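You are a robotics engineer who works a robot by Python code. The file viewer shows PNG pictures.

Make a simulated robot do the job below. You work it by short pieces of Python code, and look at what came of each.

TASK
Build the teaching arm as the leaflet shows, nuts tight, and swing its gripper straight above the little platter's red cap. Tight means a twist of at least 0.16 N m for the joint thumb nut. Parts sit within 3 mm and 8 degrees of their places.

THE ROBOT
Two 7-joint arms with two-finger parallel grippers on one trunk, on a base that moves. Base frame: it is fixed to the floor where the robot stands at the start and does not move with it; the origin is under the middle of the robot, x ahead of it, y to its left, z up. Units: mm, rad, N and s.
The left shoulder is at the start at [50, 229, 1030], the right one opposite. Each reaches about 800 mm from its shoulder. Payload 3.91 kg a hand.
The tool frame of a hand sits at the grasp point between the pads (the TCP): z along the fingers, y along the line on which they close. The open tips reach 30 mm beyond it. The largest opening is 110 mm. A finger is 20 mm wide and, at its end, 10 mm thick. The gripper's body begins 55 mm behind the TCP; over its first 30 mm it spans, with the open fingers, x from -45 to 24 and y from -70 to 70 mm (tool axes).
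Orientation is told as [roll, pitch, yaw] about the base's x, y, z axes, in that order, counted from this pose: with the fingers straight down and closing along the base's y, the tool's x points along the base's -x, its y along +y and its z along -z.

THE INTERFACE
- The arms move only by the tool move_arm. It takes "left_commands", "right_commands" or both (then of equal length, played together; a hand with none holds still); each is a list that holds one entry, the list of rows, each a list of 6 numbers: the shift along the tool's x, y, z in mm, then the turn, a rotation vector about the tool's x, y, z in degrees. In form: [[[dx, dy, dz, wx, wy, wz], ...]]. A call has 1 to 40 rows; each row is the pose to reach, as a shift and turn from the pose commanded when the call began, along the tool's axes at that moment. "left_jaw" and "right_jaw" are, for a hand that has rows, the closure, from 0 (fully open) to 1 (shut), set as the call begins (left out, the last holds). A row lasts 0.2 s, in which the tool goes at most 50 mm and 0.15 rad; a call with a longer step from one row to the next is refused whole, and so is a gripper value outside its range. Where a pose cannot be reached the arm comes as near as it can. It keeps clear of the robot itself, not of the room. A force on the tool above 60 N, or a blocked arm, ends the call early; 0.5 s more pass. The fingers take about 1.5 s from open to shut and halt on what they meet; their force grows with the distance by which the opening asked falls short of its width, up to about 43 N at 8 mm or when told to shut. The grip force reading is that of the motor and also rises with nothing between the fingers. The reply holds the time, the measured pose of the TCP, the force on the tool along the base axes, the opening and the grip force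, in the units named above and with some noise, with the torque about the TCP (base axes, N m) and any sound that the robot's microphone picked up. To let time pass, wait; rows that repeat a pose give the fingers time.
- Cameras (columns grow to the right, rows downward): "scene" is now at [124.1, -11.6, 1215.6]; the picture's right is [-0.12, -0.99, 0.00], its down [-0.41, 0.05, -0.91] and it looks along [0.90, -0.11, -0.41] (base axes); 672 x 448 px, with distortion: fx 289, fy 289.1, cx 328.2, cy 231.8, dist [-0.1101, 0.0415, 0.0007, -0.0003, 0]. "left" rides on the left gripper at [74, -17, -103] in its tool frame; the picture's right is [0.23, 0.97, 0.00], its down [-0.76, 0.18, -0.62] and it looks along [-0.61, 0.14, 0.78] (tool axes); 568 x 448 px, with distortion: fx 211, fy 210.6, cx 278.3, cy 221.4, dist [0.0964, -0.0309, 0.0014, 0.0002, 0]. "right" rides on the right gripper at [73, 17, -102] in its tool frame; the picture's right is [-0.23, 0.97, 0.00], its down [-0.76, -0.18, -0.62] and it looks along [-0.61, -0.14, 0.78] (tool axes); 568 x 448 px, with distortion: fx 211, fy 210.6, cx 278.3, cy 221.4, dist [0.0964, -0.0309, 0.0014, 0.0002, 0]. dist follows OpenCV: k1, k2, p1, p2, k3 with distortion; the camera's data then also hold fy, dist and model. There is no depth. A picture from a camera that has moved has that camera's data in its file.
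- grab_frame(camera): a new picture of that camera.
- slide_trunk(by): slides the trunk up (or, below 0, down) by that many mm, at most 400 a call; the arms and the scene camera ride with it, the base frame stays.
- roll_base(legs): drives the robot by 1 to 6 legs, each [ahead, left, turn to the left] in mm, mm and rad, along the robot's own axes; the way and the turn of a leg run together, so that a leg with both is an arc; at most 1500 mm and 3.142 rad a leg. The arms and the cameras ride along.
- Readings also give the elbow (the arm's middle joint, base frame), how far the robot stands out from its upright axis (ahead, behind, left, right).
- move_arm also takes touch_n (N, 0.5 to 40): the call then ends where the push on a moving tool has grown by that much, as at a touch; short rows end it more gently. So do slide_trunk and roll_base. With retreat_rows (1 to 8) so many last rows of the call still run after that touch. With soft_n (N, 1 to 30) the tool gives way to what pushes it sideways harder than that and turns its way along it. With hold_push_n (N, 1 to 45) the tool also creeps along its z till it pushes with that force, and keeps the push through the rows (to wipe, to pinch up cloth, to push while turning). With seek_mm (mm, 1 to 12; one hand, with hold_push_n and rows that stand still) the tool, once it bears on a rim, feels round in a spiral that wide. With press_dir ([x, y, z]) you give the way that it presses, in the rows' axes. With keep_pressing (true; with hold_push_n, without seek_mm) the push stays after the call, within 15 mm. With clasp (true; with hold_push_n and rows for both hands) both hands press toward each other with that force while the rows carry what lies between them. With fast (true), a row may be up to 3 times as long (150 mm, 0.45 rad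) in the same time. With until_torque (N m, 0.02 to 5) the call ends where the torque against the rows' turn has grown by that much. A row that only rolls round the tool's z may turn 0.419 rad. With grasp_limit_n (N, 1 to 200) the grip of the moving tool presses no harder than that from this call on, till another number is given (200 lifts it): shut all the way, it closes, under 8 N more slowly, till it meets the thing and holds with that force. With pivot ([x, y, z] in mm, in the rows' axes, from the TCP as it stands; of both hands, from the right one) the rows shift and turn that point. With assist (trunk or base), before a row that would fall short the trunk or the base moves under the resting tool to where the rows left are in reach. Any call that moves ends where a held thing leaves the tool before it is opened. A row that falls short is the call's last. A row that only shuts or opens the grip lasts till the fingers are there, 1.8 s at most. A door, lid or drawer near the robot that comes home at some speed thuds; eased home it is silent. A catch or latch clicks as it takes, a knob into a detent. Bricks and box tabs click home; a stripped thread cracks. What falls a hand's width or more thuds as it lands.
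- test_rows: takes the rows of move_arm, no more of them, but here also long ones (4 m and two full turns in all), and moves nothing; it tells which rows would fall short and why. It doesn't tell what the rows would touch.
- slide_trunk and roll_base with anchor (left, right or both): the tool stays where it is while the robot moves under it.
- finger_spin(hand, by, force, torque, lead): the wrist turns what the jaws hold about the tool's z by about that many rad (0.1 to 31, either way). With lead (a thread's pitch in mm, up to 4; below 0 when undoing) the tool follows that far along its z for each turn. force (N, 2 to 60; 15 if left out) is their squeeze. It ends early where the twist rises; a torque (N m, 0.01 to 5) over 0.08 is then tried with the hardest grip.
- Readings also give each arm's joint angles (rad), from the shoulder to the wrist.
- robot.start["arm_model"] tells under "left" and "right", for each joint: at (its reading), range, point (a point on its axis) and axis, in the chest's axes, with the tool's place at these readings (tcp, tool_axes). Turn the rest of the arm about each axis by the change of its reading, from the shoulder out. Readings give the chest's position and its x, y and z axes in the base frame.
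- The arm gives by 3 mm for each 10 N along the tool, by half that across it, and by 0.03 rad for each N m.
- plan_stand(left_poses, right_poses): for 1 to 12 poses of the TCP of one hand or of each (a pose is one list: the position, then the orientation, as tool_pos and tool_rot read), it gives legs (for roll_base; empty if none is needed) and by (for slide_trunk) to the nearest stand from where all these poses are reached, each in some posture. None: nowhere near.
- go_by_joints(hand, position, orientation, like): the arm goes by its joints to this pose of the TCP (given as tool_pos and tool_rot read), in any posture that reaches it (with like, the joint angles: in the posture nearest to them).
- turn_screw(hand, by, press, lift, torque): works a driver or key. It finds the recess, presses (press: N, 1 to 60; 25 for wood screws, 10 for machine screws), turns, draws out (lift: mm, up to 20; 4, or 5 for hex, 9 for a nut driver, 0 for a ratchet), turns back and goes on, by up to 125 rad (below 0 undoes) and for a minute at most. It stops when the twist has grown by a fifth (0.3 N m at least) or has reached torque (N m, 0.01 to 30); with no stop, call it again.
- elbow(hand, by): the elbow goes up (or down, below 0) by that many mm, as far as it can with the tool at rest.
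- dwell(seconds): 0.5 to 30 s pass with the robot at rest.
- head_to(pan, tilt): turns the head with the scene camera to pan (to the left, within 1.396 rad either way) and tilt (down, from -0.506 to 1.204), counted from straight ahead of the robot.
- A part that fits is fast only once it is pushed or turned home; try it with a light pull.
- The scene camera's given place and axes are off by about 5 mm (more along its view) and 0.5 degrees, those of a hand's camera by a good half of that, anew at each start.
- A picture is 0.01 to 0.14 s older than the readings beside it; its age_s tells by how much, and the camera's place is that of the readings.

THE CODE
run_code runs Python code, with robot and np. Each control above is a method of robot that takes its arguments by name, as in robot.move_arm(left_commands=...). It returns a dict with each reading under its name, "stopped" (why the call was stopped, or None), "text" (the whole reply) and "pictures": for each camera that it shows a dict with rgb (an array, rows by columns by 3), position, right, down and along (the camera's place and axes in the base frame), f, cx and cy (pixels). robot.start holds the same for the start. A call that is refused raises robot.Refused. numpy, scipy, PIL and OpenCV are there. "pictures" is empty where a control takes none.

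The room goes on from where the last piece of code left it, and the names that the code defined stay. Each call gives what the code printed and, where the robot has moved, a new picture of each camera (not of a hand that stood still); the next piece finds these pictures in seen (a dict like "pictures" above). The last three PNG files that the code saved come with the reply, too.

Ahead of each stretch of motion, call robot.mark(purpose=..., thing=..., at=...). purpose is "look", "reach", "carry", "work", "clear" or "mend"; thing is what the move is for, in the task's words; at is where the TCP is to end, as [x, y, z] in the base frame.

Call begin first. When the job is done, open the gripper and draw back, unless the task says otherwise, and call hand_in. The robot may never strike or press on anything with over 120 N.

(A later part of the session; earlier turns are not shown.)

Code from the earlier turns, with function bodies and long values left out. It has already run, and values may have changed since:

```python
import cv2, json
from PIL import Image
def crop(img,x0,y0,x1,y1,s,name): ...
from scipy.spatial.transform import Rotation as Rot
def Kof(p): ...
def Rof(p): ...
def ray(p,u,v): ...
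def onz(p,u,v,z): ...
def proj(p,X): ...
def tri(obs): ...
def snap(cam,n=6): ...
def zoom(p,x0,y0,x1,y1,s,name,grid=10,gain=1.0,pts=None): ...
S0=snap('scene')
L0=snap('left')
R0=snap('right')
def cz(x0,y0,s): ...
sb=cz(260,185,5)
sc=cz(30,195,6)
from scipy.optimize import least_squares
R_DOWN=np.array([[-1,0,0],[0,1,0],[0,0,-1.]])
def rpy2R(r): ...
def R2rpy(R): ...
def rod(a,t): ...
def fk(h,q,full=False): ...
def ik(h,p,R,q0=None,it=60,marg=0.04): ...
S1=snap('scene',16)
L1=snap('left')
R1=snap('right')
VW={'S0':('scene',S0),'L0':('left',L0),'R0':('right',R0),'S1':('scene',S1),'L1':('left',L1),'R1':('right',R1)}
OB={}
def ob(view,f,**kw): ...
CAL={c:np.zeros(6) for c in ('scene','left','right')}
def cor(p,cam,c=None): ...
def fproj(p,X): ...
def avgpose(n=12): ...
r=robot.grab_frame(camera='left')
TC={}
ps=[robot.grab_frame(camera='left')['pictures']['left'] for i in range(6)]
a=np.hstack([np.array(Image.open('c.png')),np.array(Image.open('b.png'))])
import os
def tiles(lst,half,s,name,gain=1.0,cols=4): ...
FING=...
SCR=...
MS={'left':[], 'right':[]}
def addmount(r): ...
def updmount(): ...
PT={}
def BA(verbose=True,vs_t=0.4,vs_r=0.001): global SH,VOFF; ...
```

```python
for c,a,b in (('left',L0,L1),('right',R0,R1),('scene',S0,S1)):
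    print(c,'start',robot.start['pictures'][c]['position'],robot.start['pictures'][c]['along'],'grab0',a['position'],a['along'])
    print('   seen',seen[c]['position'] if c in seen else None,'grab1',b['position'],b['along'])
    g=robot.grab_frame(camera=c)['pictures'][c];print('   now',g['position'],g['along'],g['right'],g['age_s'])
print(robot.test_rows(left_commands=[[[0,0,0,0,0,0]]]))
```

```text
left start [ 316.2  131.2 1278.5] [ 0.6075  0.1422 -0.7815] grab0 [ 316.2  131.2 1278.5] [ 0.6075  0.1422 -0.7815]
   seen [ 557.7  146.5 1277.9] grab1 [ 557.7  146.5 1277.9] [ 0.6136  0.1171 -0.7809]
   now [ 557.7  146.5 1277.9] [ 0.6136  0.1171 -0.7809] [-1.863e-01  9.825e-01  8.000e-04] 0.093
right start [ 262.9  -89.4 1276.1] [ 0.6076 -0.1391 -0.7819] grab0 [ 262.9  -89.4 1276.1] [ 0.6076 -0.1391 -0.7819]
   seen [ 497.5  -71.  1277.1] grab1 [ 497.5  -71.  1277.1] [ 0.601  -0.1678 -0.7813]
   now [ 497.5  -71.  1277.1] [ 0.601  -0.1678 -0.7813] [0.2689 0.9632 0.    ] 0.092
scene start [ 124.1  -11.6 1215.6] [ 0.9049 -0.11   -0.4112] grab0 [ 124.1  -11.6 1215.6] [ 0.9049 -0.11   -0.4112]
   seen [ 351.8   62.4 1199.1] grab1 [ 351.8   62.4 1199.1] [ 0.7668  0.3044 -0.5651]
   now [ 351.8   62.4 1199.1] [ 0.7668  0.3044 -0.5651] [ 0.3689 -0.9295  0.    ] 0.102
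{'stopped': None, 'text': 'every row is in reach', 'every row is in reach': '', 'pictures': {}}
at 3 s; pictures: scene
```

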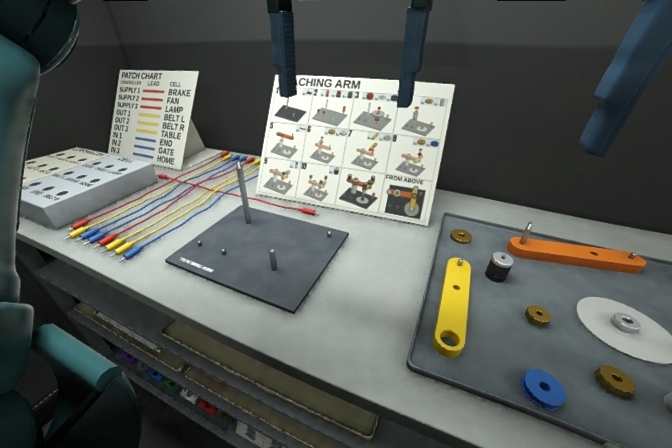

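```python
def handpose(h,x,R,p=None):
    q=dict(TC[h]);q['position']=np.array(x)+R@TC[h]['position']
    for k in ('right','down','along'):q[k]=R@TC[h][k]
    if p is not None:q['rgb']=p['rgb']
    q['tool']=(np.array(x),R);return q
st=robot.start
VW['L0']=('left',handpose('left',st['left_tool_pos'],rpy2R(st['left_tool_rot']),L0))
VW['R0']=('right',handpose('right',st['right_tool_pos'],rpy2R(st['right_tool_rot']),R0))
VW['L1']=('left',handpose('left',[633.35,160.75,1176.95],rpy2R([-.001,-.001,-.043]),L1))
VW['R1']=('right',handpose('right',[566.85,-90.65,1172.8],rpy2R([.001,-.001,-.044]),R1))
import inspect
def BA(verbose=True,show=None):
    global SH,VOFF
    names=[n for n in OB if len(OB[n])>1];vs=sorted({v for n in names for v in OB[n]});cams=['scene','left','right']
    X0=[tri([(cor(VW[v][1],VW[v][0]),*uv) for v,uv in OB[n].items()])[0] for n in names]
    x0=np.r_[np.concatenate([CAL[c] for c in cams]),SH,np.zeros(6*len(vs)),np.ravel(X0)]
    idx={v:[i for i,n in enumerate(names) if v in OB[n]] for v in vs};uvs={v:np.array([OB[names[i]][v] for i in idx[v]]) for v in vs}
    def res(x,det=False):
        C={c:x[6*i:6*i+6] for i,c in enumerate(cams)};sh=x[18:25];V=x[25:25+6*len(vs)].reshape(-1,6);X=x[25+6*len(vs):].reshape(-1,3);out=[];D={}
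        for c in cams: out.append(C[c]/(np.r_[4,4,6,[.007]*3] if c=='scene' else np.r_[3,3,4,[.005]*3]))
        out.append((sh-[10,55,30,24,40,20,-60])/[.7,.5,.4,3,30,30,30])
        for h in ('left','right'):
            q=cor(TC[h],h,C[h])
            e=fproj(q,np.array([[sx*sh[0],sy*sh[1],sh[2]] for sy in(-1,1) for sx in (1,-1)]))-FING[h];out.append(e.ravel()/.5);D['f'+h]=e
            e=fproj(q,np.array([[sh[3],y,sh[6]] for y in(-sh[4],-sh[5],sh[5],sh[4])]))-SCR[h];out.append(e.ravel()/.3);D['s'+h]=e
        for j,v in enumerate(vs):
            c,p=VW[v];e=fproj(cor(cor(p,c,C[c]),c,V[j]),X[idx[v]])-uvs[v];out.append(e.ravel()/.3)
            out.append(V[j]/(np.r_[[2]*3,[.003]*3] if c=='scene' else np.r_[[.35]*3,[.001]*3]));D[v]=e
        return D if det else np.concatenate(out)
    s=least_squares(res,x0,loss='soft_l1',f_scale=2,x_scale='jac');x=s.x
    for i,c in enumerate(cams): CAL[c]=x[6*i:6*i+6]
    SH=x[18:25];X=x[25+6*len(vs):].reshape(-1,3);VOFF=dict(zip(vs,x[25:25+6*len(vs)].reshape(-1,6)))
    sd=np.sqrt(np.diag(np.linalg.inv(s.jac.T@s.jac)))
    for n,p in zip(names,X):PT[n]=p
    if verbose:
        print('cost',round(s.cost,1),'dof',len(s.fun)-len(x))
        for i,c in enumerate(cams):print(c,CAL[c][:3].round(2),(CAL[c][3:]*1000).round(1),'sd',sd[6*i:6*i+3].round(2),(sd[6*i+3:6*i+6]*1000).round(1))
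        print('shape',SH.round(2));print({k:round(float(np.abs(e).max()),2) for k,e in res(x,True).items()})
        print({v:round(float(np.linalg.norm(o[:3])),1) for v,o in VOFF.items()})
        for i,n in enumerate(names):
            if show is None or n in show: print(n,PT[n].round(1),sd[25+6*len(vs)+3*i:][:3].round(1))
def V(v):
    c,p=VW[v];q=cor(p,c)
    return cor(q,c,VOFF[v]) if v in VOFF else q
BA()
```

```text
cost 36.1 dof 130
scene [-0.49  3.73  1.49] [-3.9  3.9 -3.9] sd [1.56 1.96 1.78] [3.3 2.6 2.4]
left [-1.37 -0.72 -1.51] [-4.7 -1.6  1. ] sd [0.24 0.46 1.26] [2.3 1.4 1. ]
right [ 1.09 -3.49 -5.82] [-5.  -1.5  0.9] sd [0.23 0.46 1.29] [2.2 1.4 1. ]
shape [  9.65  55.17  29.97  22.87  45.36  24.9  -62.66]
{'fleft': 0.49, 'sleft': 0.12, 'fright': 1.06, 'sright': 0.08, 'L0': 0.56, 'L1': 0.39, 'R0': 0.52, 'R1': 0.62, 'S0': 0.36, 'S1': 0.38}
{'L0': 0.3, 'L1': 0.2, 'R0': 0.1, 'R1': 0.3, 'S0': 1.0, 'S1': 1.0}
blue [ 588.6 -114.3  872.6] [1.1 0.6 1.7]
nutA [ 629.7 -196.4  874.6] [1.2 0.8 1.7]
nutB [ 705.4 -127.9  875.3] [1.3 0.8 1.8]
yelbig [614.5  -4.2 876.7] [1.1 0.5 1.7]
yelhole [714.7  -9.2 876.8] [1.3 0.6 1.8]
col [ 620.4 -262.   946. ] [1.2 1.1 1.8]
plat [ 735.1 -246.4  876.5] [1.5 1.1 1.9]
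bwash [882.6 -17.  869. ] [2.7 0.8 2.4]
orhole [ 895.5 -253.9  881.6] [2.2 1.5 2.2]
white [ 585.1 -362.2  871.2] [1.3 1.5 2.1]
swash [ 691.3 -403.7  868.8] [1.9 1.9 2.4]
shaft [655.9 279.1 907.4] [1.2 0.9 1.7]
cFR [589.3 208.4 865.2] [1.1 0.7 1.7]
cFL [602.  475.8 866.5] [1.3 1.5 2. ]
cBR [806.1 198.1 866.4] [1.7 0.9 2.1]
pinR [655.7 383.2 877.5] [1.4 1.2 1.9]
pinG [659.  443.5 877. ] [1.4 1.5 2. ]
pinO [778.4 228.2 877. ] [1.6 0.9 2. ]
yelpin [772.3 -11.7 887.3] [2.2 0.8 2.4]
orpin [ 904.  -313.1  891.6] [2.4 1.9 2.3]
at 3 s; pictures: none, as the robot has not moved
```

```python
def circ(x,y,z,r,n=48):
    t=np.linspace(0,2*np.pi,n,endpoint=False);return np.c_[x+r*np.cos(t),y+r*np.sin(t),np.full(n,z)]
def overlay(p,curves,box,s,name=None,gain=1.0,grid=0):
    x0,y0,x1,y1=[int(b) for b in box];img=p['rgb'].astype(np.float32);P=100
    pad=cv2.copyMakeBorder(img,P,P,P,P,cv2.BORDER_CONSTANT)
    c=np.clip(cv2.resize(pad[y0+P:y1+P,x0+P:x1+P],None,fx=s,fy=s,interpolation=cv2.INTER_CUBIC)*gain,0,255).astype(np.uint8).copy()
    for C in curves:
        for u,v in fproj(p,C): 
            if abs(u)<2000 and abs(v)<2000: cv2.circle(c,(int(round((u-x0+.5)*s)),int(round((v-y0+.5)*s))),1,(255,0,255),-1)
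    cv2.putText(c,f'{x0},{y0} x{s}',(2,12),0,0.45,(255,255,0),1)
    if name: Image.fromarray(c).save(name)
    return c
def ovat(p,X,curves,half=20,s=10,gain=1.0):
    u,v=fproj(p,X)[0];return overlay(p,curves,(int(u)-half,int(v)-half,int(u)+half,int(v)+half),s,gain=gain)
def sheet(T,name,cols=4):
    T=list(T)
    while len(T)%cols:T.append(np.zeros_like(T[0]))
    Image.fromarray(np.vstack([np.hstack(T[i:i+cols]) for i in range(0,len(T),cols)])).save(name)
s0=cz(400,190,10);r1=cz(90,95,6)
ZT=862.5
for n,a,b in [('greenbase',(977,828),(140,524)),('redbase',(880,700),(225,660)),('captop',(772,545),(308,790))]:
    print(n,tri([(V('S0'),*s0(*a)),(V('R1'),*r1(*b))]))
for n,a in dict(beacon=(492,482),spacer=(480,378),grip=(265,362),m2=(347,688),green=(977,828),red=(880,700)).items(): print(n,onz(V('S0'),*s0(*a),ZT).round(1))
print('m3',onz(V('S0'),*s0(390,450),ZT+33).round(1),'m2',onz(V('S0'),*s0(365,548),ZT+33).round(1))
print('m1',tri([(V('S1'),*cz(420,205,6)(498,322)),(V('L1'),*cz(0,0,6)(842,1027)),(V('R1'),*r1(1322,718))]))
print('postbot',tri([(V('S1'),*cz(160,150,7)(618,506)),(V('L1'),*cz(270,70,7)(748,866))]),'top',tri([(V('S1'),*cz(160,150,7)(550,86)),(V('S0'),*sc(483,78)),(V('L1'),*cz(270,70,7)(950,1150))]))
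print('orstud',tri([(V('S1'),*cz(420,205,6)(618,228)),(V('R1'),*r1(1243,884)),(V('L1'),*cz(0,0,6)(766,1219))]),tri([(V('S1'),*cz(420,205,6)(665,108)),(V('S0'),*sb(377,134))]))
for n,uv in dict(FR=(533,291),BR=(450,218.5),FL=(272,301),BL=(285,222)).items(): print('tray',n,onz(V('S0'),*uv,870).round())
```

```text
greenbase (array([ 616.03527997, -466.65730177,  862.46419539]), [0.2, 0.2])
redbase (array([ 672.15827467, -478.90104668,  863.42503864]), [0.0, 0.0])
captop (array([ 727.77799741, -479.46940414,  877.79546524]), [1.1, 1.1])
beacon [ 803.6 -443.3  862.5]
spacer [ 874.3 -477.1  862.5]
grip [ 893.4 -414.3  862.5]
m2 [ 696.9 -347.   862.5]
green [ 615.9 -466.3  862.5]
red [ 673.6 -480.1  862.5]
m3 [ 760.9 -384.4  895.5] m2 [ 707.6 -351.2  895.5]
m1 (array([784.72895304, -76.57569338, 900.13676527]), [0.4, 0.4, 0.4])
postbot (array([763.40304656, 405.78507802, 867.02655572]), [0.3, 0.3]) top (array([ 762.59330973,  404.34336994, 1001.79321267]), [1.3, 0.9, 0.7])
orstud (array([ 878.65305232, -127.52617837,  882.6677973 ]), [0.8, 0.7, 0.9]) (array([ 876.80709373, -124.74987831,  927.18488904]), [0.2, 0.2])
tray FR [ 529. -487.  870.]
tray BR [ 925. -512.  870.]
tray FL [567.  39. 870.]
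tray BL [952.  18. 870.]
at 3 s; pictures: none, as the robot has not moved
```

```python
ST={}   # last readings
LOG=[]
def upd(r,quiet=False):
    for k,v in r.items():
        if k not in('pictures','text'): ST[k]=v
    ST['text']=r['text']
    known=('time','left_','right_','trunk','robot x','stands','chest','head')
    extra=[l for l in r['text'].split('\n') if not l.startswith(known)]
    if extra or r.get('stopped'): print('!!',r.get('stopped'),extra)
    return r
def pose(h): return np.array(ST[h+'_tool_pos'],float),rpy2R(ST[h+'_tool_rot'])
def rep(*hs):
    for h in hs or ('left','right'):
        print(h[0].upper(),ST[h+'_tool_pos'],ST[h+'_tool_rot'],'F',ST[h+'_force'],'T',ST[h+'_wrist_torque'],'w',ST[h+'_width'],'g',ST[h+'_grasp_force'],'q',np.round(ST[h+'_joint angles'],2).tolist(),'t',ST['time'])
ST.update({'left_tool_pos':[633.4,160.8,1177.0],'left_tool_rot':[-.001,-.001,-.043],'right_tool_pos':[566.9,-90.7,1172.8],'right_tool_rot':[.001,-.001,-.044],'chest position':[237.6,29.7,1030.4],'chest axes':[[0.9991,-0.0433,0],[0.0433,0.9991,0],[0,0,1]],'left_joint angles':st['left_joint angles'],'right_joint angles':st['right_joint angles']})
def chest(): return np.array(ST['chest position'],float),np.array(ST['chest axes'],float).T
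HEAD=-0.045
def standx(y): return 238+0.045*(y-30)
def drive(y,dx=0,**kw):
    c,R=chest();d=R.T@(np.array([standx(y)+dx,y,c[2]])-c);th=HEAD-np.arctan2(R[1,0],R[0,0])
    if abs(th)<0.008: th=0.0
    r=upd(robot.roll_base(legs=[[float(d[0]),float(d[1]),float(th)]],**kw));print('base',ST['chest position'],ST['chest axes'][0]);return r
def Ry(yaw,tilt=0.0):
    # tilt>0: fingers point away from the camera's side (forward at yaw 0)
    return Rot.from_euler('z',yaw).as_matrix()@Rot.from_euler('y',-tilt).as_matrix()@R_DOWN
def curve(P,rad):
    P=[np.array(p,float) for p in P];out=[P[0]]
    for i in range(1,len(P)-1):
        a,b,c=P[i-1],P[i],P[i+1];la_=np.linalg.norm(a-b);lc=np.linalg.norm(c-b)
        ra=min(rad,la_*(0.5 if i>1 else 0.7));rc=min(rad,lc*(0.5 if i<len(P)-2 else 0.7))
        s=b+(a-b)*ra/max(la_,1e-9);e=b+(c-b)*rc/max(lc,1e-9)
        for t in np.linspace(0,1,12): out.append((1-t)**2*s+2*t*(1-t)*b+t*t*e)
    out.append(P[-1]);out=np.array(out);return out,np.r_[0,np.cumsum(np.linalg.norm(np.diff(out,axis=0),axis=1))]
def prof(n):
    v=np.array([min(1,(i+.7)/3,(n-i-.3)/3.5) for i in range(n)]);return np.cumsum(v)/v.sum()
def plan(h,pts,R=None,step=40,rad=60,turn=(0,1),n=None):
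    x0,R0=pose(h);R=R0 if R is None else R
    C,s=curve([x0]+list(pts),rad);rv=Rot.from_matrix(R0.T@R).as_rotvec();ang=np.linalg.norm(rv)
    def make(n):
        u=prof(n);X=np.array([np.interp(u*s[-1],s,C[:,k]) for k in range(3)]).T
        w=np.clip((u-turn[0])/(turn[1]-turn[0]),0,1);return X,w
    if n is None:
        for n in range(1,41):
            X,w=make(n)
            if np.linalg.norm(np.diff(np.vstack([x0,X]),axis=0),axis=1).max()<=step and np.diff(np.r_[0,w]).max()*ang<=0.145:break
    X,w=make(n);return [[float(a) for a in np.r_[R0.T@(x-x0),np.degrees(rv*k)]] for x,k in zip(X,w)]
def jaw(w): return float(np.clip(1-w/110,0,1))
def go(left=None,right=None,lw=None,rw=None,test=True,hold=0,**kw):
    sp={h:s for h,s in (('left',left),('right',right)) if s is not None}
    rows={h:plan(h,**s) for h,s in sp.items()};n=max(len(v) for v in rows.values())
    rows={h:plan(h,**{**s,'n':n}) if len(rows[h])<n else rows[h] for h,s in sp.items()}
    a={h+'_commands':[v+[v[-1]]*hold] for h,v in rows.items()}
    if test:
        t=robot.test_rows(**a)['text']
        if 'every row is in reach' not in t or test=='only':
            print('TEST:',t)
            if test!='force':
                if test=='only': return
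                raise RuntimeError('not moved')
    if lw is not None:a['left_jaw']=jaw(lw)
    if rw is not None:a['right_jaw']=jaw(rw)
    r=upd(robot.move_arm(**a,**kw));rep(*sp);return r
def look(h,name,n=6):
    p=snap(h,n)
    if h=='scene': VW[name]=(h,p)
    else: VW[name]=(h,handpose(h,*pose(h),p))
    return V(name)
def reach(h,y0,X,R,zc=1030,dx=0):
    c=np.array([standx(y0)+dx,y0,zc]);Rc=Rot.from_euler('z',HEAD).as_matrix()
    q,e=ik(h,Rc.T@(np.array(X)-c),Rc.T@R,it=150);return round(e,1),q.round(2).tolist()
for zc in (1030,1100):
  print(zc)
  for y0 in (-380,-400):
    for yaw in (-0.8,-1.3,0.8):print('green',y0,yaw,reach('left',y0,[616,-466,895],Ry(yaw),zc),reach('left',y0,[616,-466,980],Ry(yaw),zc)[0])
    for yaw in (0,):print('beacon',y0,yaw,reach('right',y0,[804,-443,900],Ry(yaw),zc),reach('right',y0,[804,-443,1000],Ry(yaw),zc)[0])
  for y0 in (200,260):
    print('pinG',y0,reach('left',y0,[659,443,900],Ry(0),zc),'pinO',reach('right',y0,[778,228,900],Ry(0),zc),'shaft',reach('right',y0,[656,279,950],Ry(0),zc))
  print('post',reach('right',340,[763,405,1110],Ry(0),zc),reach('left',340,[763,405,1110],Ry(0),zc))
```

```text
1030
green -380 -0.8 (np.float64(0.1), [1.88, 0.05, -1.75, 1.56, -1.25, 1.42, -2.44]) 0.0
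green -380 -1.3 (np.float64(0.0), [1.83, 0.06, -1.68, 1.56, -1.31, 1.48, -2.92]) 0.2
green -380 0.8 (np.float64(0.0), [2.07, -0.0, -1.95, 1.56, -1.04, 1.25, -0.92]) 0.1
beacon -380 0 (np.float64(0.1), [1.74, 0.07, -1.7, 0.84, -1.37, 1.59, -2.42]) 0.2
green -400 -0.8 (np.float64(0.1), [1.88, 0.12, -1.74, 1.62, -1.26, 1.43, -2.44]) 0.0
green -400 -1.3 (np.float64(0.0), [1.82, 0.12, -1.68, 1.62, -1.32, 1.49, -2.93]) 0.3
green -400 0.8 (np.float64(0.0), [2.07, 0.06, -1.95, 1.62, -1.06, 1.24, -0.93]) 0.1
beacon -400 0 (np.float64(0.2), [1.74, 0.0, -1.71, 0.77, -1.36, 1.6, -2.42]) 0.0
pinG 200 (np.float64(0.1), [1.98, 1.06, -1.86, 2.02, -1.36, 1.55, -2.17]) pinO (np.float64(0.0), [1.77, -0.06, -1.72, 0.96, -1.31, 1.55, -2.19]) shaft (np.float64(0.0), [1.96, -0.05, -1.68, 1.38, -1.16, 1.53, -1.79])
pinG 260 (np.float64(0.1), [1.98, 0.89, -1.86, 2.02, -1.32, 1.49, -2.01]) pinO (np.float64(0.1), [1.78, 0.14, -1.71, 1.16, -1.34, 1.55, -2.18]) shaft (np.float64(0.0), [1.96, 0.15, -1.67, 1.58, -1.19, 1.53, -1.79])
post (np.float64(9.7), [2.09, -0.36, -1.48, 0.35, -1.3, 1.97, -2.39]) (np.float64(0.0), [2.17, 0.25, -1.7, 1.04, -1.07, 1.88, -2.27])
1100
green -380 -0.8 (np.float64(0.0), [1.77, 0.04, -1.84, 1.57, -1.37, 1.32, -2.41]) 0.0
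green -380 -1.3 (np.float64(0.0), [1.72, 0.05, -1.78, 1.57, -1.42, 1.37, -2.9]) 0.2
green -380 0.8 (np.float64(0.0), [1.94, -0.03, -2.03, 1.57, -1.16, 1.14, -0.87]) 0.0
beacon -380 0 (np.float64(0.2), [1.63, 0.08, -1.74, 0.87, -1.42, 1.48, -2.4]) 0.1
green -400 -0.8 (np.float64(0.0), [1.77, 0.1, -1.84, 1.63, -1.38, 1.32, -2.41]) 0.0
green -400 -1.3 (np.float64(0.0), [1.72, 0.11, -1.78, 1.63, -1.43, 1.37, -2.9]) 0.2
green -400 0.8 (np.float64(0.0), [1.95, 0.03, -2.03, 1.63, -1.18, 1.13, -0.87]) 0.3
beacon -400 0 (np.float64(0.0), [1.62, 0.01, -1.75, 0.8, -1.41, 1.48, -2.41]) 0.2
pinG 200 (np.float64(0.1), [1.86, 1.06, -1.95, 2.04, -1.5, 1.4, -2.15]) pinO (np.float64(0.1), [1.66, -0.06, -1.78, 0.98, -1.37, 1.44, -2.17]) shaft (np.float64(0.1), [1.85, -0.05, -1.76, 1.44, -1.26, 1.41, -1.75])
pinG 260 (np.float64(0.0), [1.86, 0.88, -1.95, 2.04, -1.47, 1.35, -1.98]) pinO (np.float64(0.0), [1.67, 0.14, -1.77, 1.18, -1.41, 1.44, -2.16]) shaft (np.float64(0.0), [1.85, 0.15, -1.76, 1.63, -1.3, 1.41, -1.75])
post (np.float64(0.1), [2.0, -0.25, -1.63, 0.64, -1.18, 1.8, -2.26]) (np.float64(0.0), [2.08, 0.33, -1.74, 1.25, -1.11, 1.73, -2.18])
at 3 s; pictures: none, as the robot has not moved
```

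```python
robot.mark(purpose='reach',thing='green lamp and orange beacon',at=[615,-260,1177])
drive(-390)
upd(robot.head_to(pan=0.08,tilt=0.72));rep()
S2=look('scene','S2');L2=look('left','L2');R2=look('right','R2')
zoom(S2,200,130,520,370,5,'a.png',10)
```

```text
base [219.7, -405.0, 1030.4] [0.9992, -0.0401, 0.0]
L [613.5, -272.6, 1176.2] [0.0, -0.004, -0.039] F [0.1, -0.4, 0.0] T [0.01, -0.02, -0.02] w 110.0 g 0.1 q [2.37, 0.54, -1.6, 1.44, -0.9, 2.01, -2.09] t 9.1
R [550.5, -523.5, 1172.9] [0.0, 0.001, -0.04] F [0.3, 0.8, -0.7] T [0.01, -0.01, -0.03] w 109.9 g 0.0 q [2.32, 0.5, -1.41, 1.59, -0.84, 2.01, -1.82] t 9.1
at 9 s; pictures: scene, right, left, a.png
```

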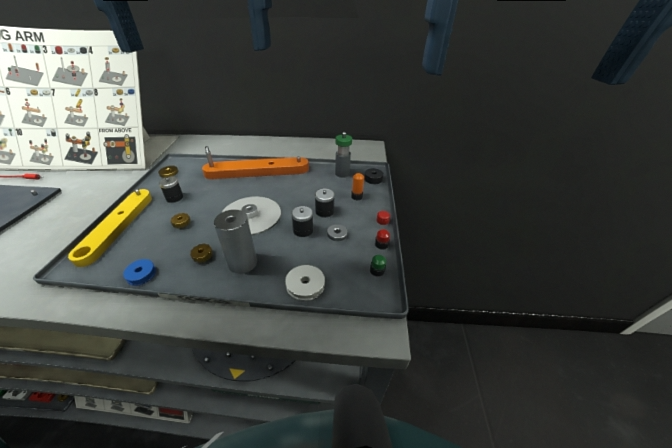

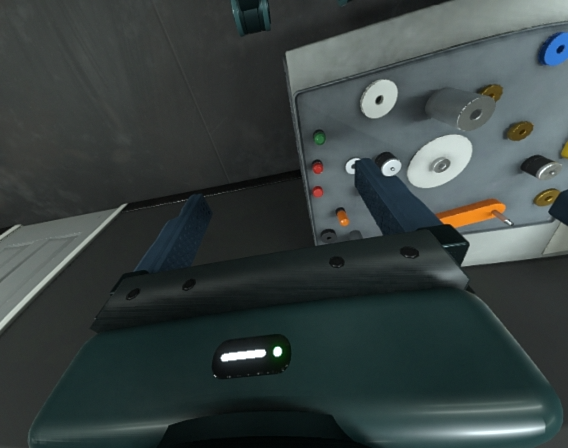

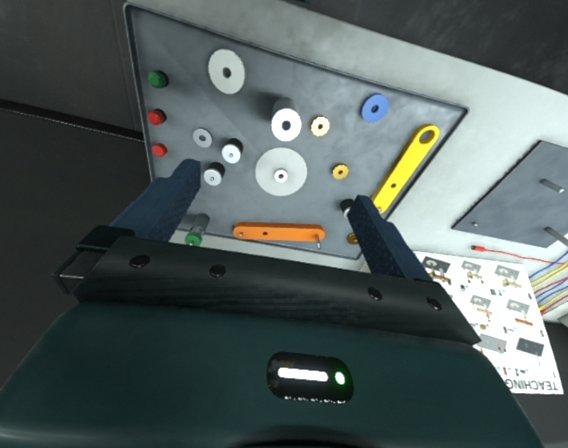

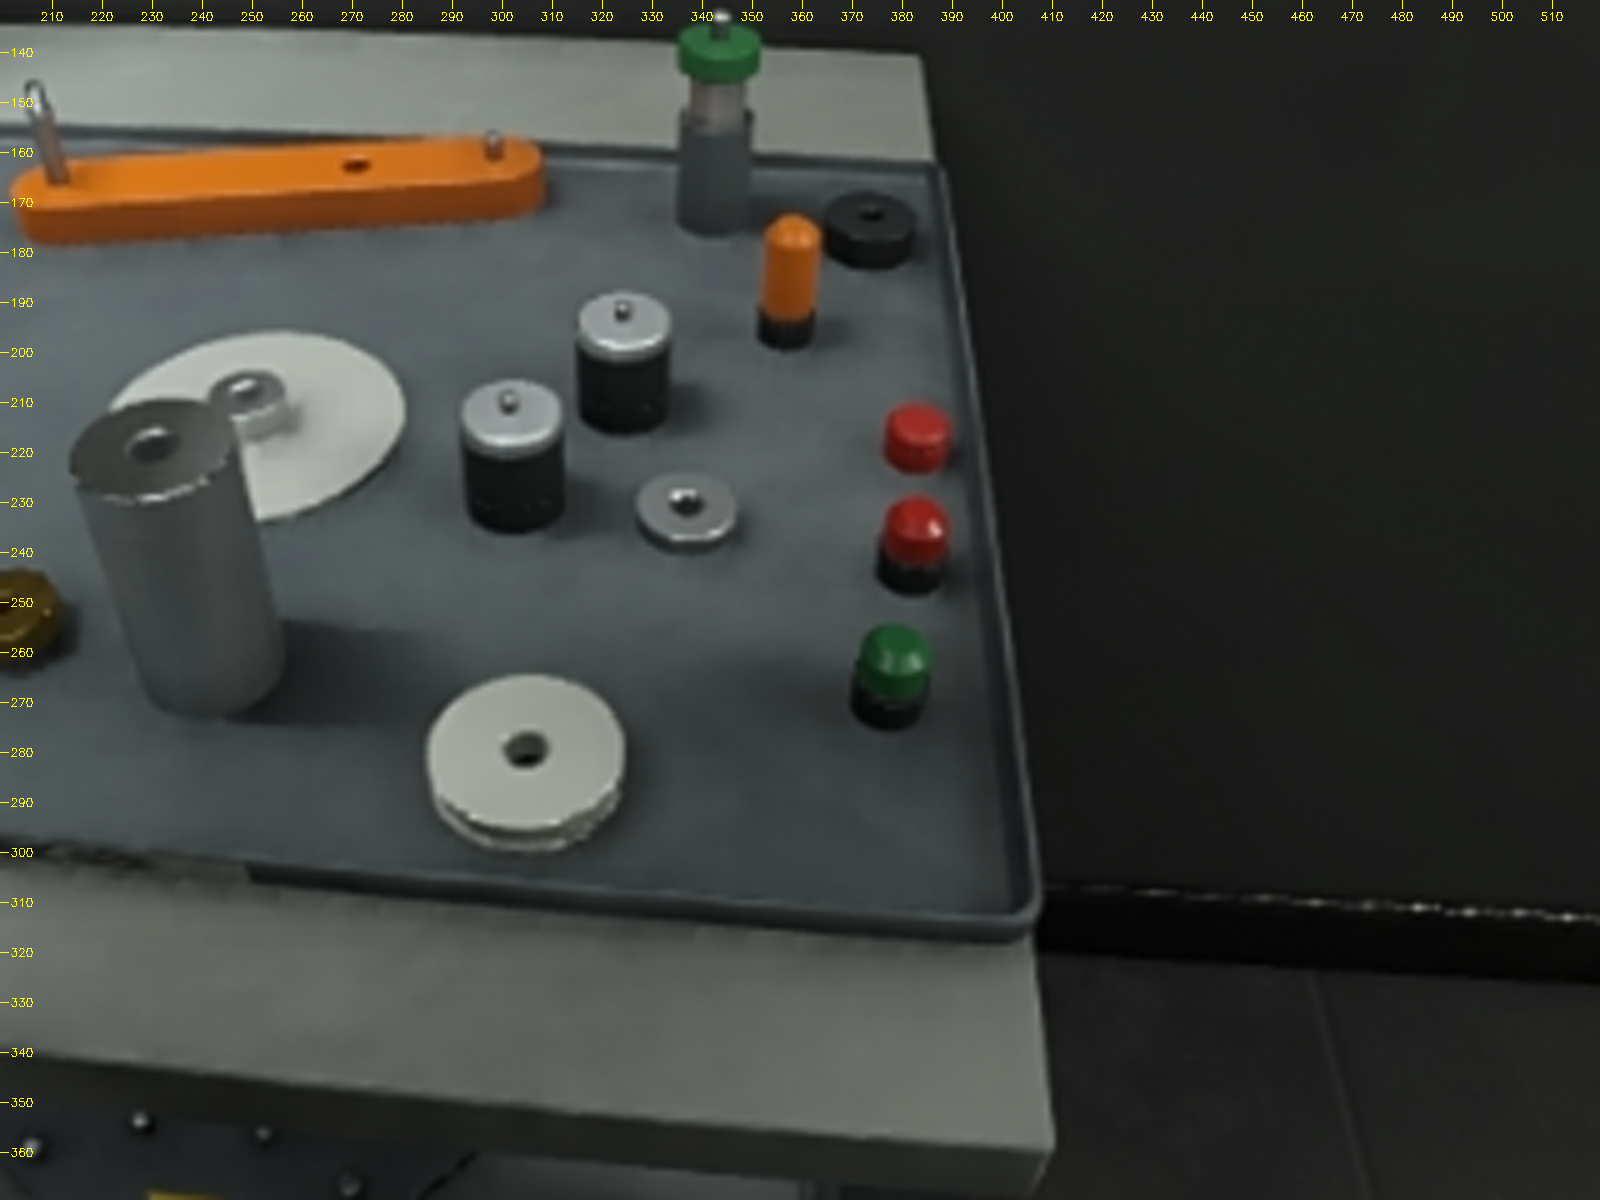

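```python
from scipy.ndimage import map_coordinates,gaussian_filter
from scipy.spatial import ConvexHull
def support(p,circles,ang):
    # silhouette of the convex hull of circles, as points for given outward normals
    P=fproj(p,np.vstack([circ(*c,n=180) for c in circles]));N=np.c_[np.cos(ang),np.sin(ang)]
    return P[np.argmax(N@P.T,1)],N
def hullpts(p,circles,sp=1.5):
    P=fproj(p,np.vstack([circ(*c,n=72) for c in circles]));H=P[ConvexHull(P).vertices];H=np.vstack([H,H[:1]])
    d=np.diff(H,axis=0);L=np.linalg.norm(d,axis=1);s=np.r_[0,np.cumsum(L)];n=int(np.clip(s[-1]/sp,16,90));t=(np.arange(n)+.5)*s[-1]/n
    i=np.clip(np.searchsorted(s,t)-1,0,len(d)-1);Q=H[i]+d[i]*((t-s[i])/L[i])[:,None];N=np.c_[d[i,1],-d[i,0]]/L[i][:,None];return Q,N
def edges(p,Q,N,w):
    img=np.sqrt(np.maximum(p['rgb'],0)+10.)*16;ts=np.arange(-w-.75,w+.76,.25)
    S=Q[:,None,:]+N[:,None,:]*ts[None,:,None]
    if '_sp' not in p:
        from scipy.ndimage import spline_filter
        p['_sp']=[spline_filter(img[:,:,c].astype(float)) for c in range(3)]
    I=np.stack([map_coordinates(p['_sp'][c],[S[...,1],S[...,0]],order=3,prefilter=False,mode='nearest') for c in range(3)],-1)
    G=np.linalg.norm(I[:,4:]-I[:,:-4],axis=2);tt=ts[2:-2];k=np.argmax(G*np.exp(-(tt/(1.5*w))**2/2),1);ii=np.arange(len(Q))
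    kk=np.clip(k,1,len(tt)-2);a,b,c=G[ii,kk-1],G[ii,kk],G[ii,kk+1];off=np.clip((a-c)/(2*(a-2*b+c)-1e-9),-1,1)*.25
    ok=(k>0)&(k<len(tt)-1)&(b>5)&(Q[:,0]>2)&(Q[:,1]>2)&(Q[:,0]<img.shape[1]-3)&(Q[:,1]<img.shape[0]-3)
    return Q+N*(tt[kk]+off)[:,None],np.where(ok,np.minimum(b/20,1),0)
def fit(views,model,x0,sig,ws=(3,2,1.5,1.25),mask=None,show=None,half=22,s=8,gain=1.3):
    # model(x)-> list of groups; a group is a list of circles (x,y,z,r) whose hull's outline is an edge
    x=np.array(x0,float);x0=x.copy();sig=np.array(sig,float)
    for w in ws:
        E=[]
        for iv,p in enumerate(views):
            for gi,g in enumerate(model(x)):
                Q,N=hullpts(p,g);e,wt=edges(p,Q,N,w)
                if mask is not None: wt=wt*mask(iv,gi,Q,N)
                E.append((p,gi,e,N,wt))
        def res(x):
            M=model(x);out=[(x-x0)/sig]
            for p,gi,e,N,wt in E:
                P=fproj(p,np.vstack([circ(*c,n=72) for c in M[gi]]));d=((N@P.T).max(1)-(N*e).sum(1))/.4
                out.append(wt*np.sign(d)*np.sqrt(2*np.log1p(d*d/2))*.6)
            return np.concatenate(out)
        sol=least_squares(res,x,diff_step=None,x_scale=np.minimum(sig,1),max_nfev=25);x=sol.x
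    sd=np.sqrt(np.diag(np.linalg.inv(sol.jac.T@sol.jac)));T=[]
    for p in views:
        Qs=np.vstack([hullpts(p,g,2.5)[0] for g in model(x)]);u,v=((Qs.min(0)+Qs.max(0))/2).astype(int)
        c=overlay(p,[],(u-half,v-half,u+half,v+half),s,gain=gain)
        for a,b in Qs: cv2.circle(c,(int(round((a-u+half+.5)*s)),int(round((b-v+half+.5)*s))),1,(255,0,255),-1)
        T.append(c)
    return x,sd,T
def fithole(v,X,rs,**kw):
    # image place of a top face with concentric circles; returns pixel of its centre
    p=V(v);x,sd,T=fit([p],lambda x:[[(x[0],x[1],X[2],r)] for r in x[2:]],[X[0],X[1],*rs],[5,5]+[1]*len(rs),**kw)
    return fproj(p,[x[0],x[1],X[2]])[0],x,T[0]
HO=dict(blue=(20,5),nutA=(13,3.5),nutB=(13,3.5),col=(20,6),white=(25,6),swash=(14,4.5),plat=(12,4.5),yelbig=(11,),yelhole=(4.3,),orhole=(6,),bwash=(17,6))
T=[]
for n,vs in dict(blue='S2 L2 R2',nutA='S2 L2',nutB='S2 L2 R2',col='S2 L2 R2',white='S2 L2 R2',swash='S2 L2',yelbig='S2 L2',yelhole='S2 L2',orhole='S2 L2',plat='L2 R2').items():
    for v in vs.split():
        uv,x,t=fithole(v,PT[n],HO[n],half=20,s=6);T.append(t);print(n,v,(x[:2]-PT[n][:2]).round(1),x[2:].round(1));OB[n][v]=tuple(uv)
sheet(T,'a.png',6)
```

```text
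blue S2 [0.4 1. ] [20.9  4.9]
blue L2 [0.5 0.3] [20.7  5.3]
blue R2 [ 0.5 -0.2] [20.9  4.9]
nutA S2 [0.  1.4] [15.5  3.6]
nutA L2 [0.6 1.1] [16.1  3.4]
nutB S2 [0.  0.1] [15.4  3.7]
nutB L2 [0.3 0.2] [15.4  3.4]
nutB R2 [ 0.3 -0.9] [15.6  3.7]
col S2 [0.6 0.6] [21.8  5.9]
col L2 [1.  0.9] [22.3  6. ]
col R2 [0.9 0.3] [22.1  6.1]
white S2 [0.9 1.9] [27.3  5.9]
white L2 [0.2 1.7] [27.3  6. ]
white R2 [0.9 1.9] [27.2  5.9]
swash S2 [0.8 0.8] [16.6  4.7]
swash L2 [1.6 1. ] [16.6  5.3]
yelbig S2 [0.9 0.6] [12.1]
yelbig L2 [ 0.6 -0.3] [11.5]
yelhole S2 [0.9 0.8] [4.9]
yelhole L2 [0.4 0.3] [4.4]
orhole S2 [ 0.3 -0.4] [5.8]
orhole L2 [ 1.3 -0.7] [5.2]
plat L2 [0.8 0.8] [14.2  4.4]
plat R2 [1.8 1.5] [13.   4.6]
at 9 s; pictures: a.png
```

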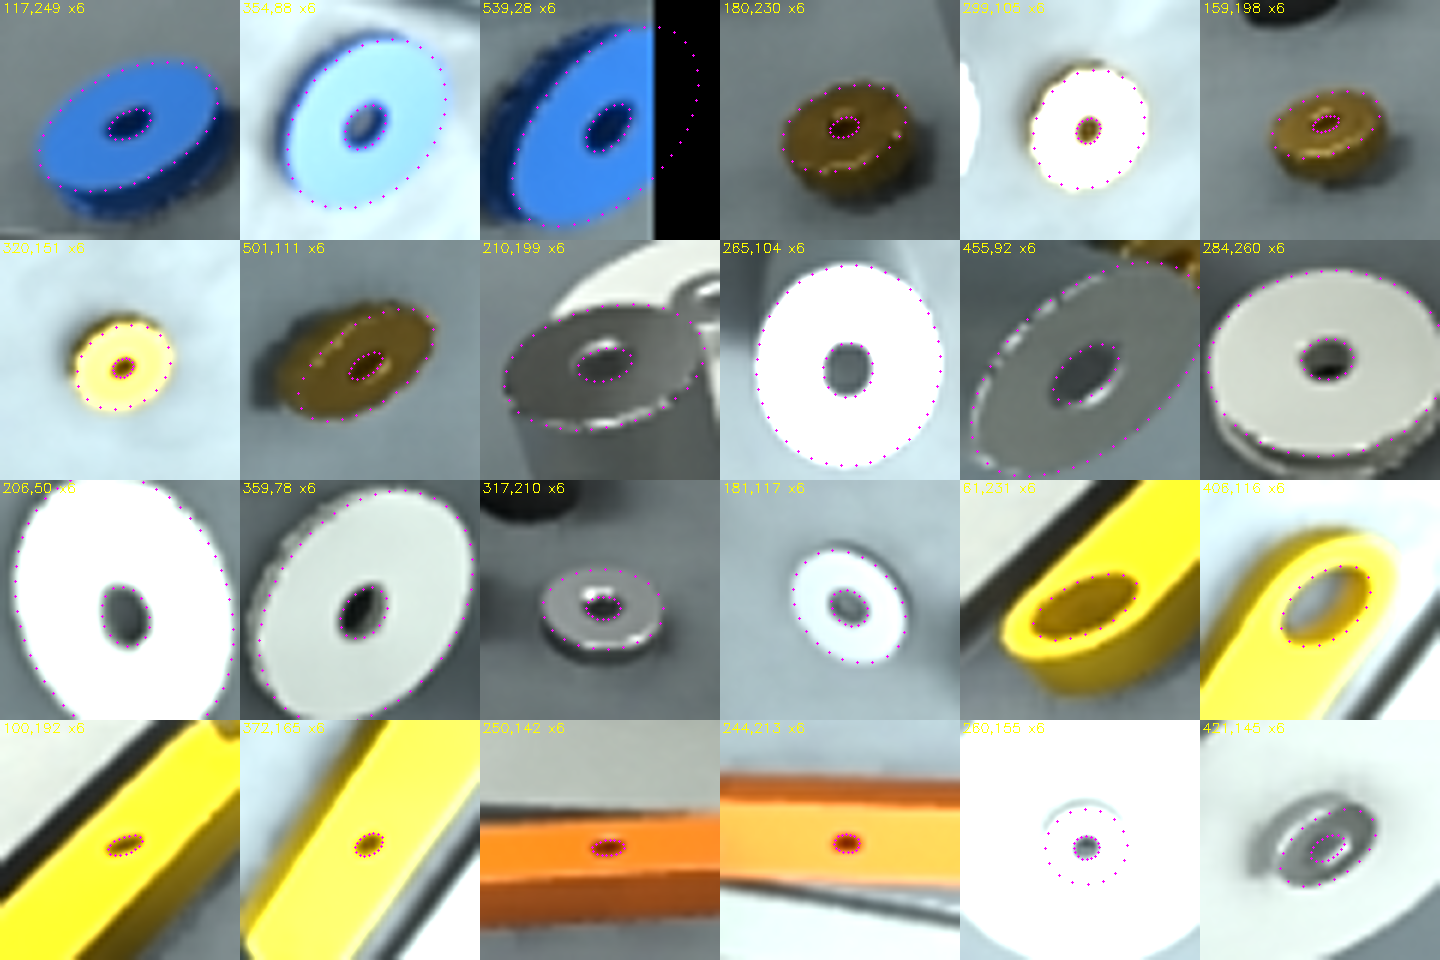

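```python
for n,vs in dict(blue='S0 L0 R0 S1 L1 R1',col='S0 L0 R1',white='S0 R1',yelbig='S1 L1 R1 R0').items():
    for v in vs.split():
        uv,x,t=fithole(v,PT[n],{'blue':(21,5),'col':(22,6),'white':(27.3,6),'yelbig':(12,)}[n]);OB[n][v]=tuple(uv)
del OB['nutB']['R2']
BA()
def lampm(x): # x,y,z0,r,h
    X,Y,z0,r,h=x;rd=r-0.8
    return [[(X,Y,z0,r),(X,Y,z0+11,r)]+[(X,Y,z0+h-rd*(1-np.sin(a)),rd*np.cos(a)) for a in (0,.4,.8,1.2,1.5)]]
def cylm(x):
    X,Y,z0,r,h=x;return [[(X,Y,z0,r),(X,Y,z0+h,r)]]
T=[];PF={}
for n,m,x0,vs in [('green',lampm,[616,-466,862.5,10,25],'S2 L2 R2 R1'),('red',lampm,[673,-479,862.5,10,25],'S2 L2 R2 R1'),('beacon',lampm,[804,-443,862.5,10,50],'S2 R2 S0'),('cap',cylm,[728,-479,862.5,11,14],'S2 L2 R2 R1'),('spacer',cylm,[874,-477,862.5,18,14],'S2 R2')]:
    x,sd,t=fit([V(v) for v in vs.split()],m,x0,[5,5,1.5,2,5],half=18,s=7);T+=t;print(n,x.round(1),sd.round(1));PF[n]=x
sheet(T,'a.png',6)
```

```text
cost 42.2 dof 176
scene [-0.12  3.29  1.89] [-4.1  2.9 -5.1] sd [1.28 1.62 1.59] [3.  2.2 2. ]
left [-1.42 -0.62 -1.61] [-4.2 -1.3  0.7] sd [0.21 0.44 1.22] [2.1 1.2 0.8]
right [ 1.08 -3.37 -5.93] [-4.2 -1.2  0.7] sd [0.22 0.44 1.25] [2.1 1.2 0.9]
shape [  9.66  55.21  29.98  22.84  45.39  24.91 -62.74]
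{'fleft': 0.5, 'sleft': 0.16, 'fright': 1.02, 'sright': 0.11, 'L0': 0.58, 'L1': 0.4, 'L2': 0.32, 'R0': 0.32, 'R1': 0.66, 'R2': 0.32, 'S0': 0.43, 'S1': 0.39, 'S2': 0.2}
{'L0': 0.3, 'L1': 0.2, 'L2': 0.2, 'R0': 0.0, 'R1': 0.5, 'R2': 0.1, 'S0': 0.6, 'S1': 0.7, 'S2': 0.3}
blue [ 588.6 -114.1  872.8] [0.9 0.5 1.3]
nutA [ 629.5 -195.8  875.4] [0.9 0.5 1.3]
nutB [ 705.4 -127.8  875.5] [1.  0.5 1.4]
yelbig [614.8  -4.2 876.9] [0.9 0.5 1.3]
yelhole [714.5  -9.1 877.2] [1.  0.5 1.4]
col [ 620.9 -261.5  946.1] [0.8 0.5 1.3]
plat [ 734.9 -245.6  877.4] [1.  0.6 1.4]
bwash [882.1 -16.6 869.5] [2.5 0.7 2.2]
orhole [ 896.2 -253.9  881.6] [1.3 0.7 1.6]
white [ 584.9 -360.6  873.1] [0.9 0.5 1.4]
swash [ 691.8 -402.8  869.6] [1.2 0.7 1.6]
shaft [655.6 279.  907.7] [1.1 0.7 1.5]
cFR [589.  208.3 865.6] [1.  0.6 1.5]
cFL [601.6 475.7 866.7] [1.2 1.3 1.8]
cBR [805.7 198.2 866.7] [1.5 0.8 1.8]
pinR [655.3 383.1 877.7] [1.2 1.1 1.7]
pinG [658.6 443.4 877.1] [1.3 1.3 1.8]
pinO [778.  228.3 877.4] [1.4 0.8 1.7]
yelpin [772.  -11.4 887.8] [2.1 0.7 2.3]
orpin [ 903.4 -312.1  892.4] [2.  1.7 2. ]
green [ 615.3 -462.9  863.    10.8   29.2] [0.2 0.2 0.5 0.1 0.6]
red [ 671.  -474.7  862.8   10.6   28.9] [0.3 0.2 0.5 0.2 0.7]
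beacon [ 802.6 -439.   862.5   10.1   52.4] [0.7 0.2 0.7 0.2 0.8]
cap [ 731.6 -482.4  862.8   10.7   13.8] [0.4 0.3 0.6 0.2 0.8]
spacer [ 873.2 -476.3  861.9   19.5   15.3] [1.3 0.3 0.9 0.4 0.9]
at 9 s; pictures: a.png
```

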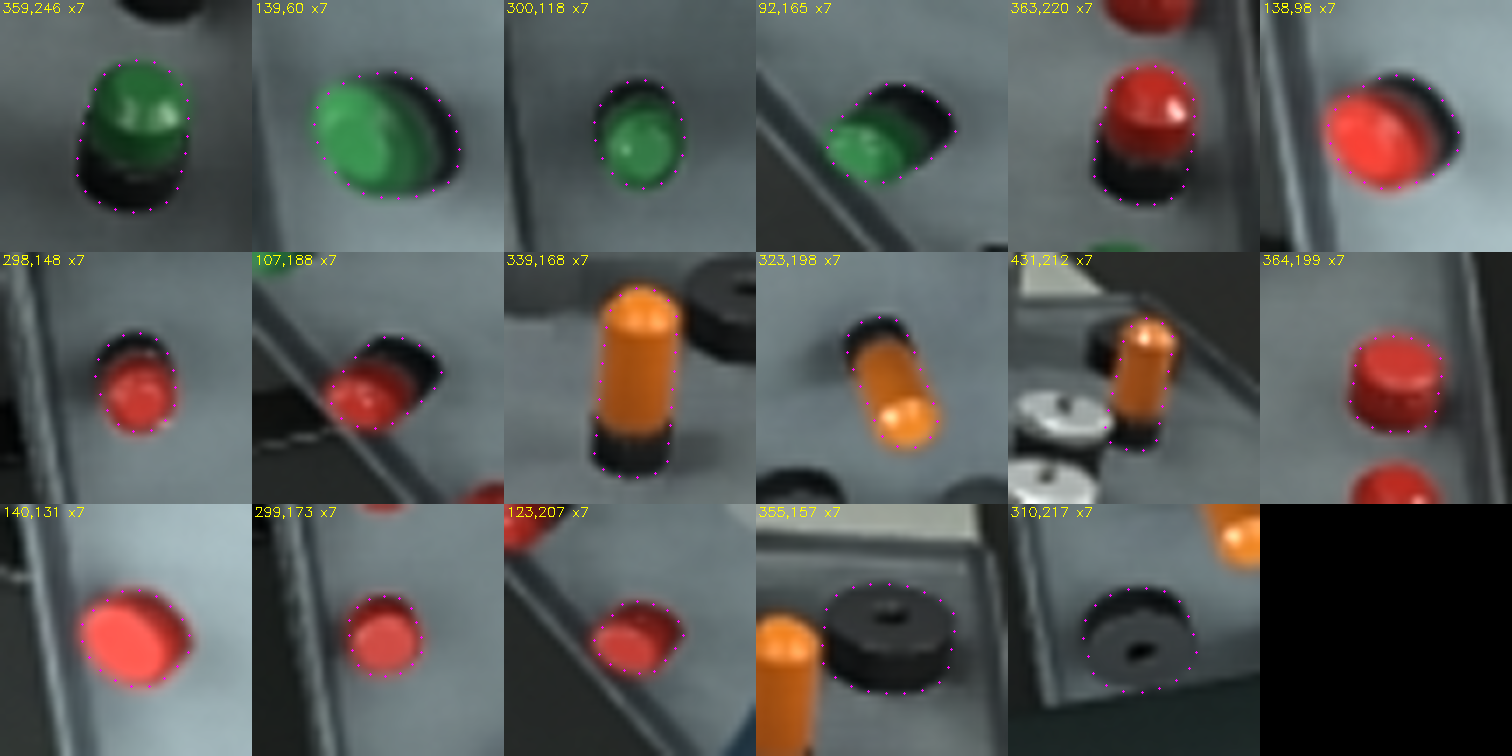

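```python
print([onz(V('S2'),*uv,872).round() for uv in [(389,168),(395,215),(401,262),(406,305)]])
robot.mark(purpose='reach',thing='orange beacon',at=[803,-439,898])
go(right=dict(pts=[[803,-439,1040],[803,-439,965]],R=Ry(-0.04)),rw=42)
R3=look('right','R3')
x,sd,t=fit([R3],lampm,PF['beacon'],[5,5,.1,1,1],half=40,s=6);print(x.round(1),sd.round(1));sheet(t,'a.png',1)
```

```text
[array([ 904., -513.,  872.]), array([ 736., -504.,  872.]), array([ 624., -498.,  872.]), array([ 550., -494.,  872.])]
!! None ["right joints allow a turn about the tool's z of: [5.585, -0.524]"]
R [803.5, -438.7, 964.4] [-0.001, 0.0, -0.043] F [-0.1, 0.4, -0.3] T [-0.01, -0.01, 0.03] w 42.2 g 0.1 q [1.88, -0.07, -1.82, 0.65, -1.18, 1.66, -2.44] t 11.9
[ 802.6 -439.   862.5   10.1   52.4] [5.  5.  0.1 1.  1. ]
at 12 s; pictures: scene, right, a.png
```

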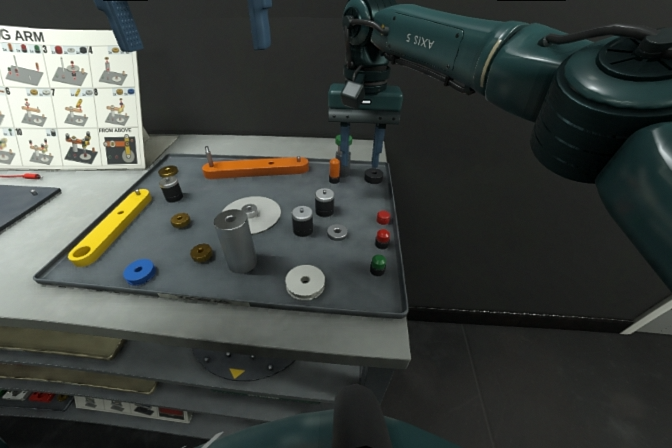

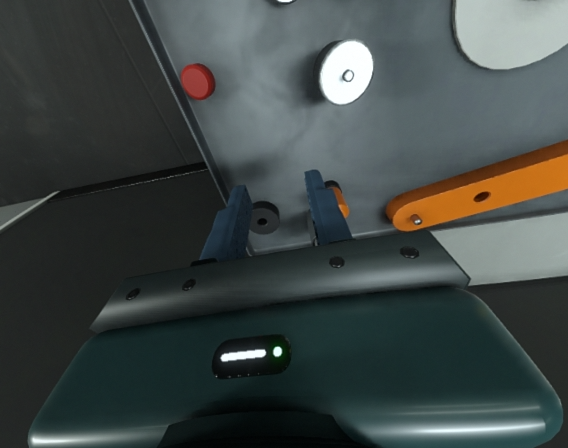

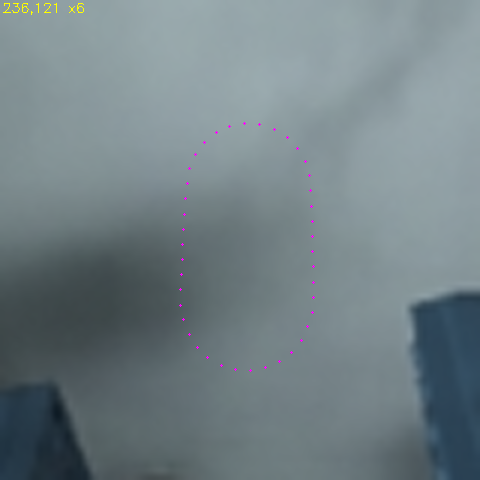

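```python
print(ST['text'])
S3=look('scene','S3')
zoom(S3,290,120,400,230,10,'a.png',10,gain=1.4)
zoom(R3,220,150,440,260,7,'b.png',10,gain=1.4)
L3=look('left','L3');zoom(L3,130,100,340,260,7,'c.png',10)
```

```text
time: 11.9
left_tool_pos: [613.4, -272.6, 1176.2]
left_tool_rot: [0.0, -0.004, -0.039]
left_force: [0.0, 0.4, 0.4]
left_wrist_torque: [0.01, -0.02, 0.02]
left_width: 110.0
left_grasp_force: 0.1
left_joint angles: [2.37, 0.538, -1.597, 1.44, -0.897, 2.011, -2.093]
left_elbow: [474.9, -42.7, 1225.7]
right_tool_pos: [803.5, -438.7, 964.4]
right_tool_rot: [-0.001, 0.0, -0.043]
right_force: [-0.1, 0.4, -0.3]
right_wrist_torque: [-0.01, -0.01, 0.03]
right_width: 42.2
right_grasp_force: 0.1
right_joint angles: [1.881, -0.07, -1.817, 0.648, -1.175, 1.662, -2.443]
right_elbow: [556.8, -608.0, 1120.9]
right joints allow a turn about the tool's z of: [5.585, -0.524]
trunk travel left (down, up): [-250.0, 253.0]
robot x, y, heading: [221.9, -405.8, -0.039]
stands out: [633.0, 295.0, 433.0, 295.0]
chest position: [219.7, -405.4, 1030.0]
chest axes: [[0.9992, -0.0402, 0.0], [0.0402, 0.9992, 0.0], [0.0, 0.0, 1.0]]
head pan, tilt: [0.082, 0.723]
at 12 s; pictures: a.png, b.png, c.png
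```

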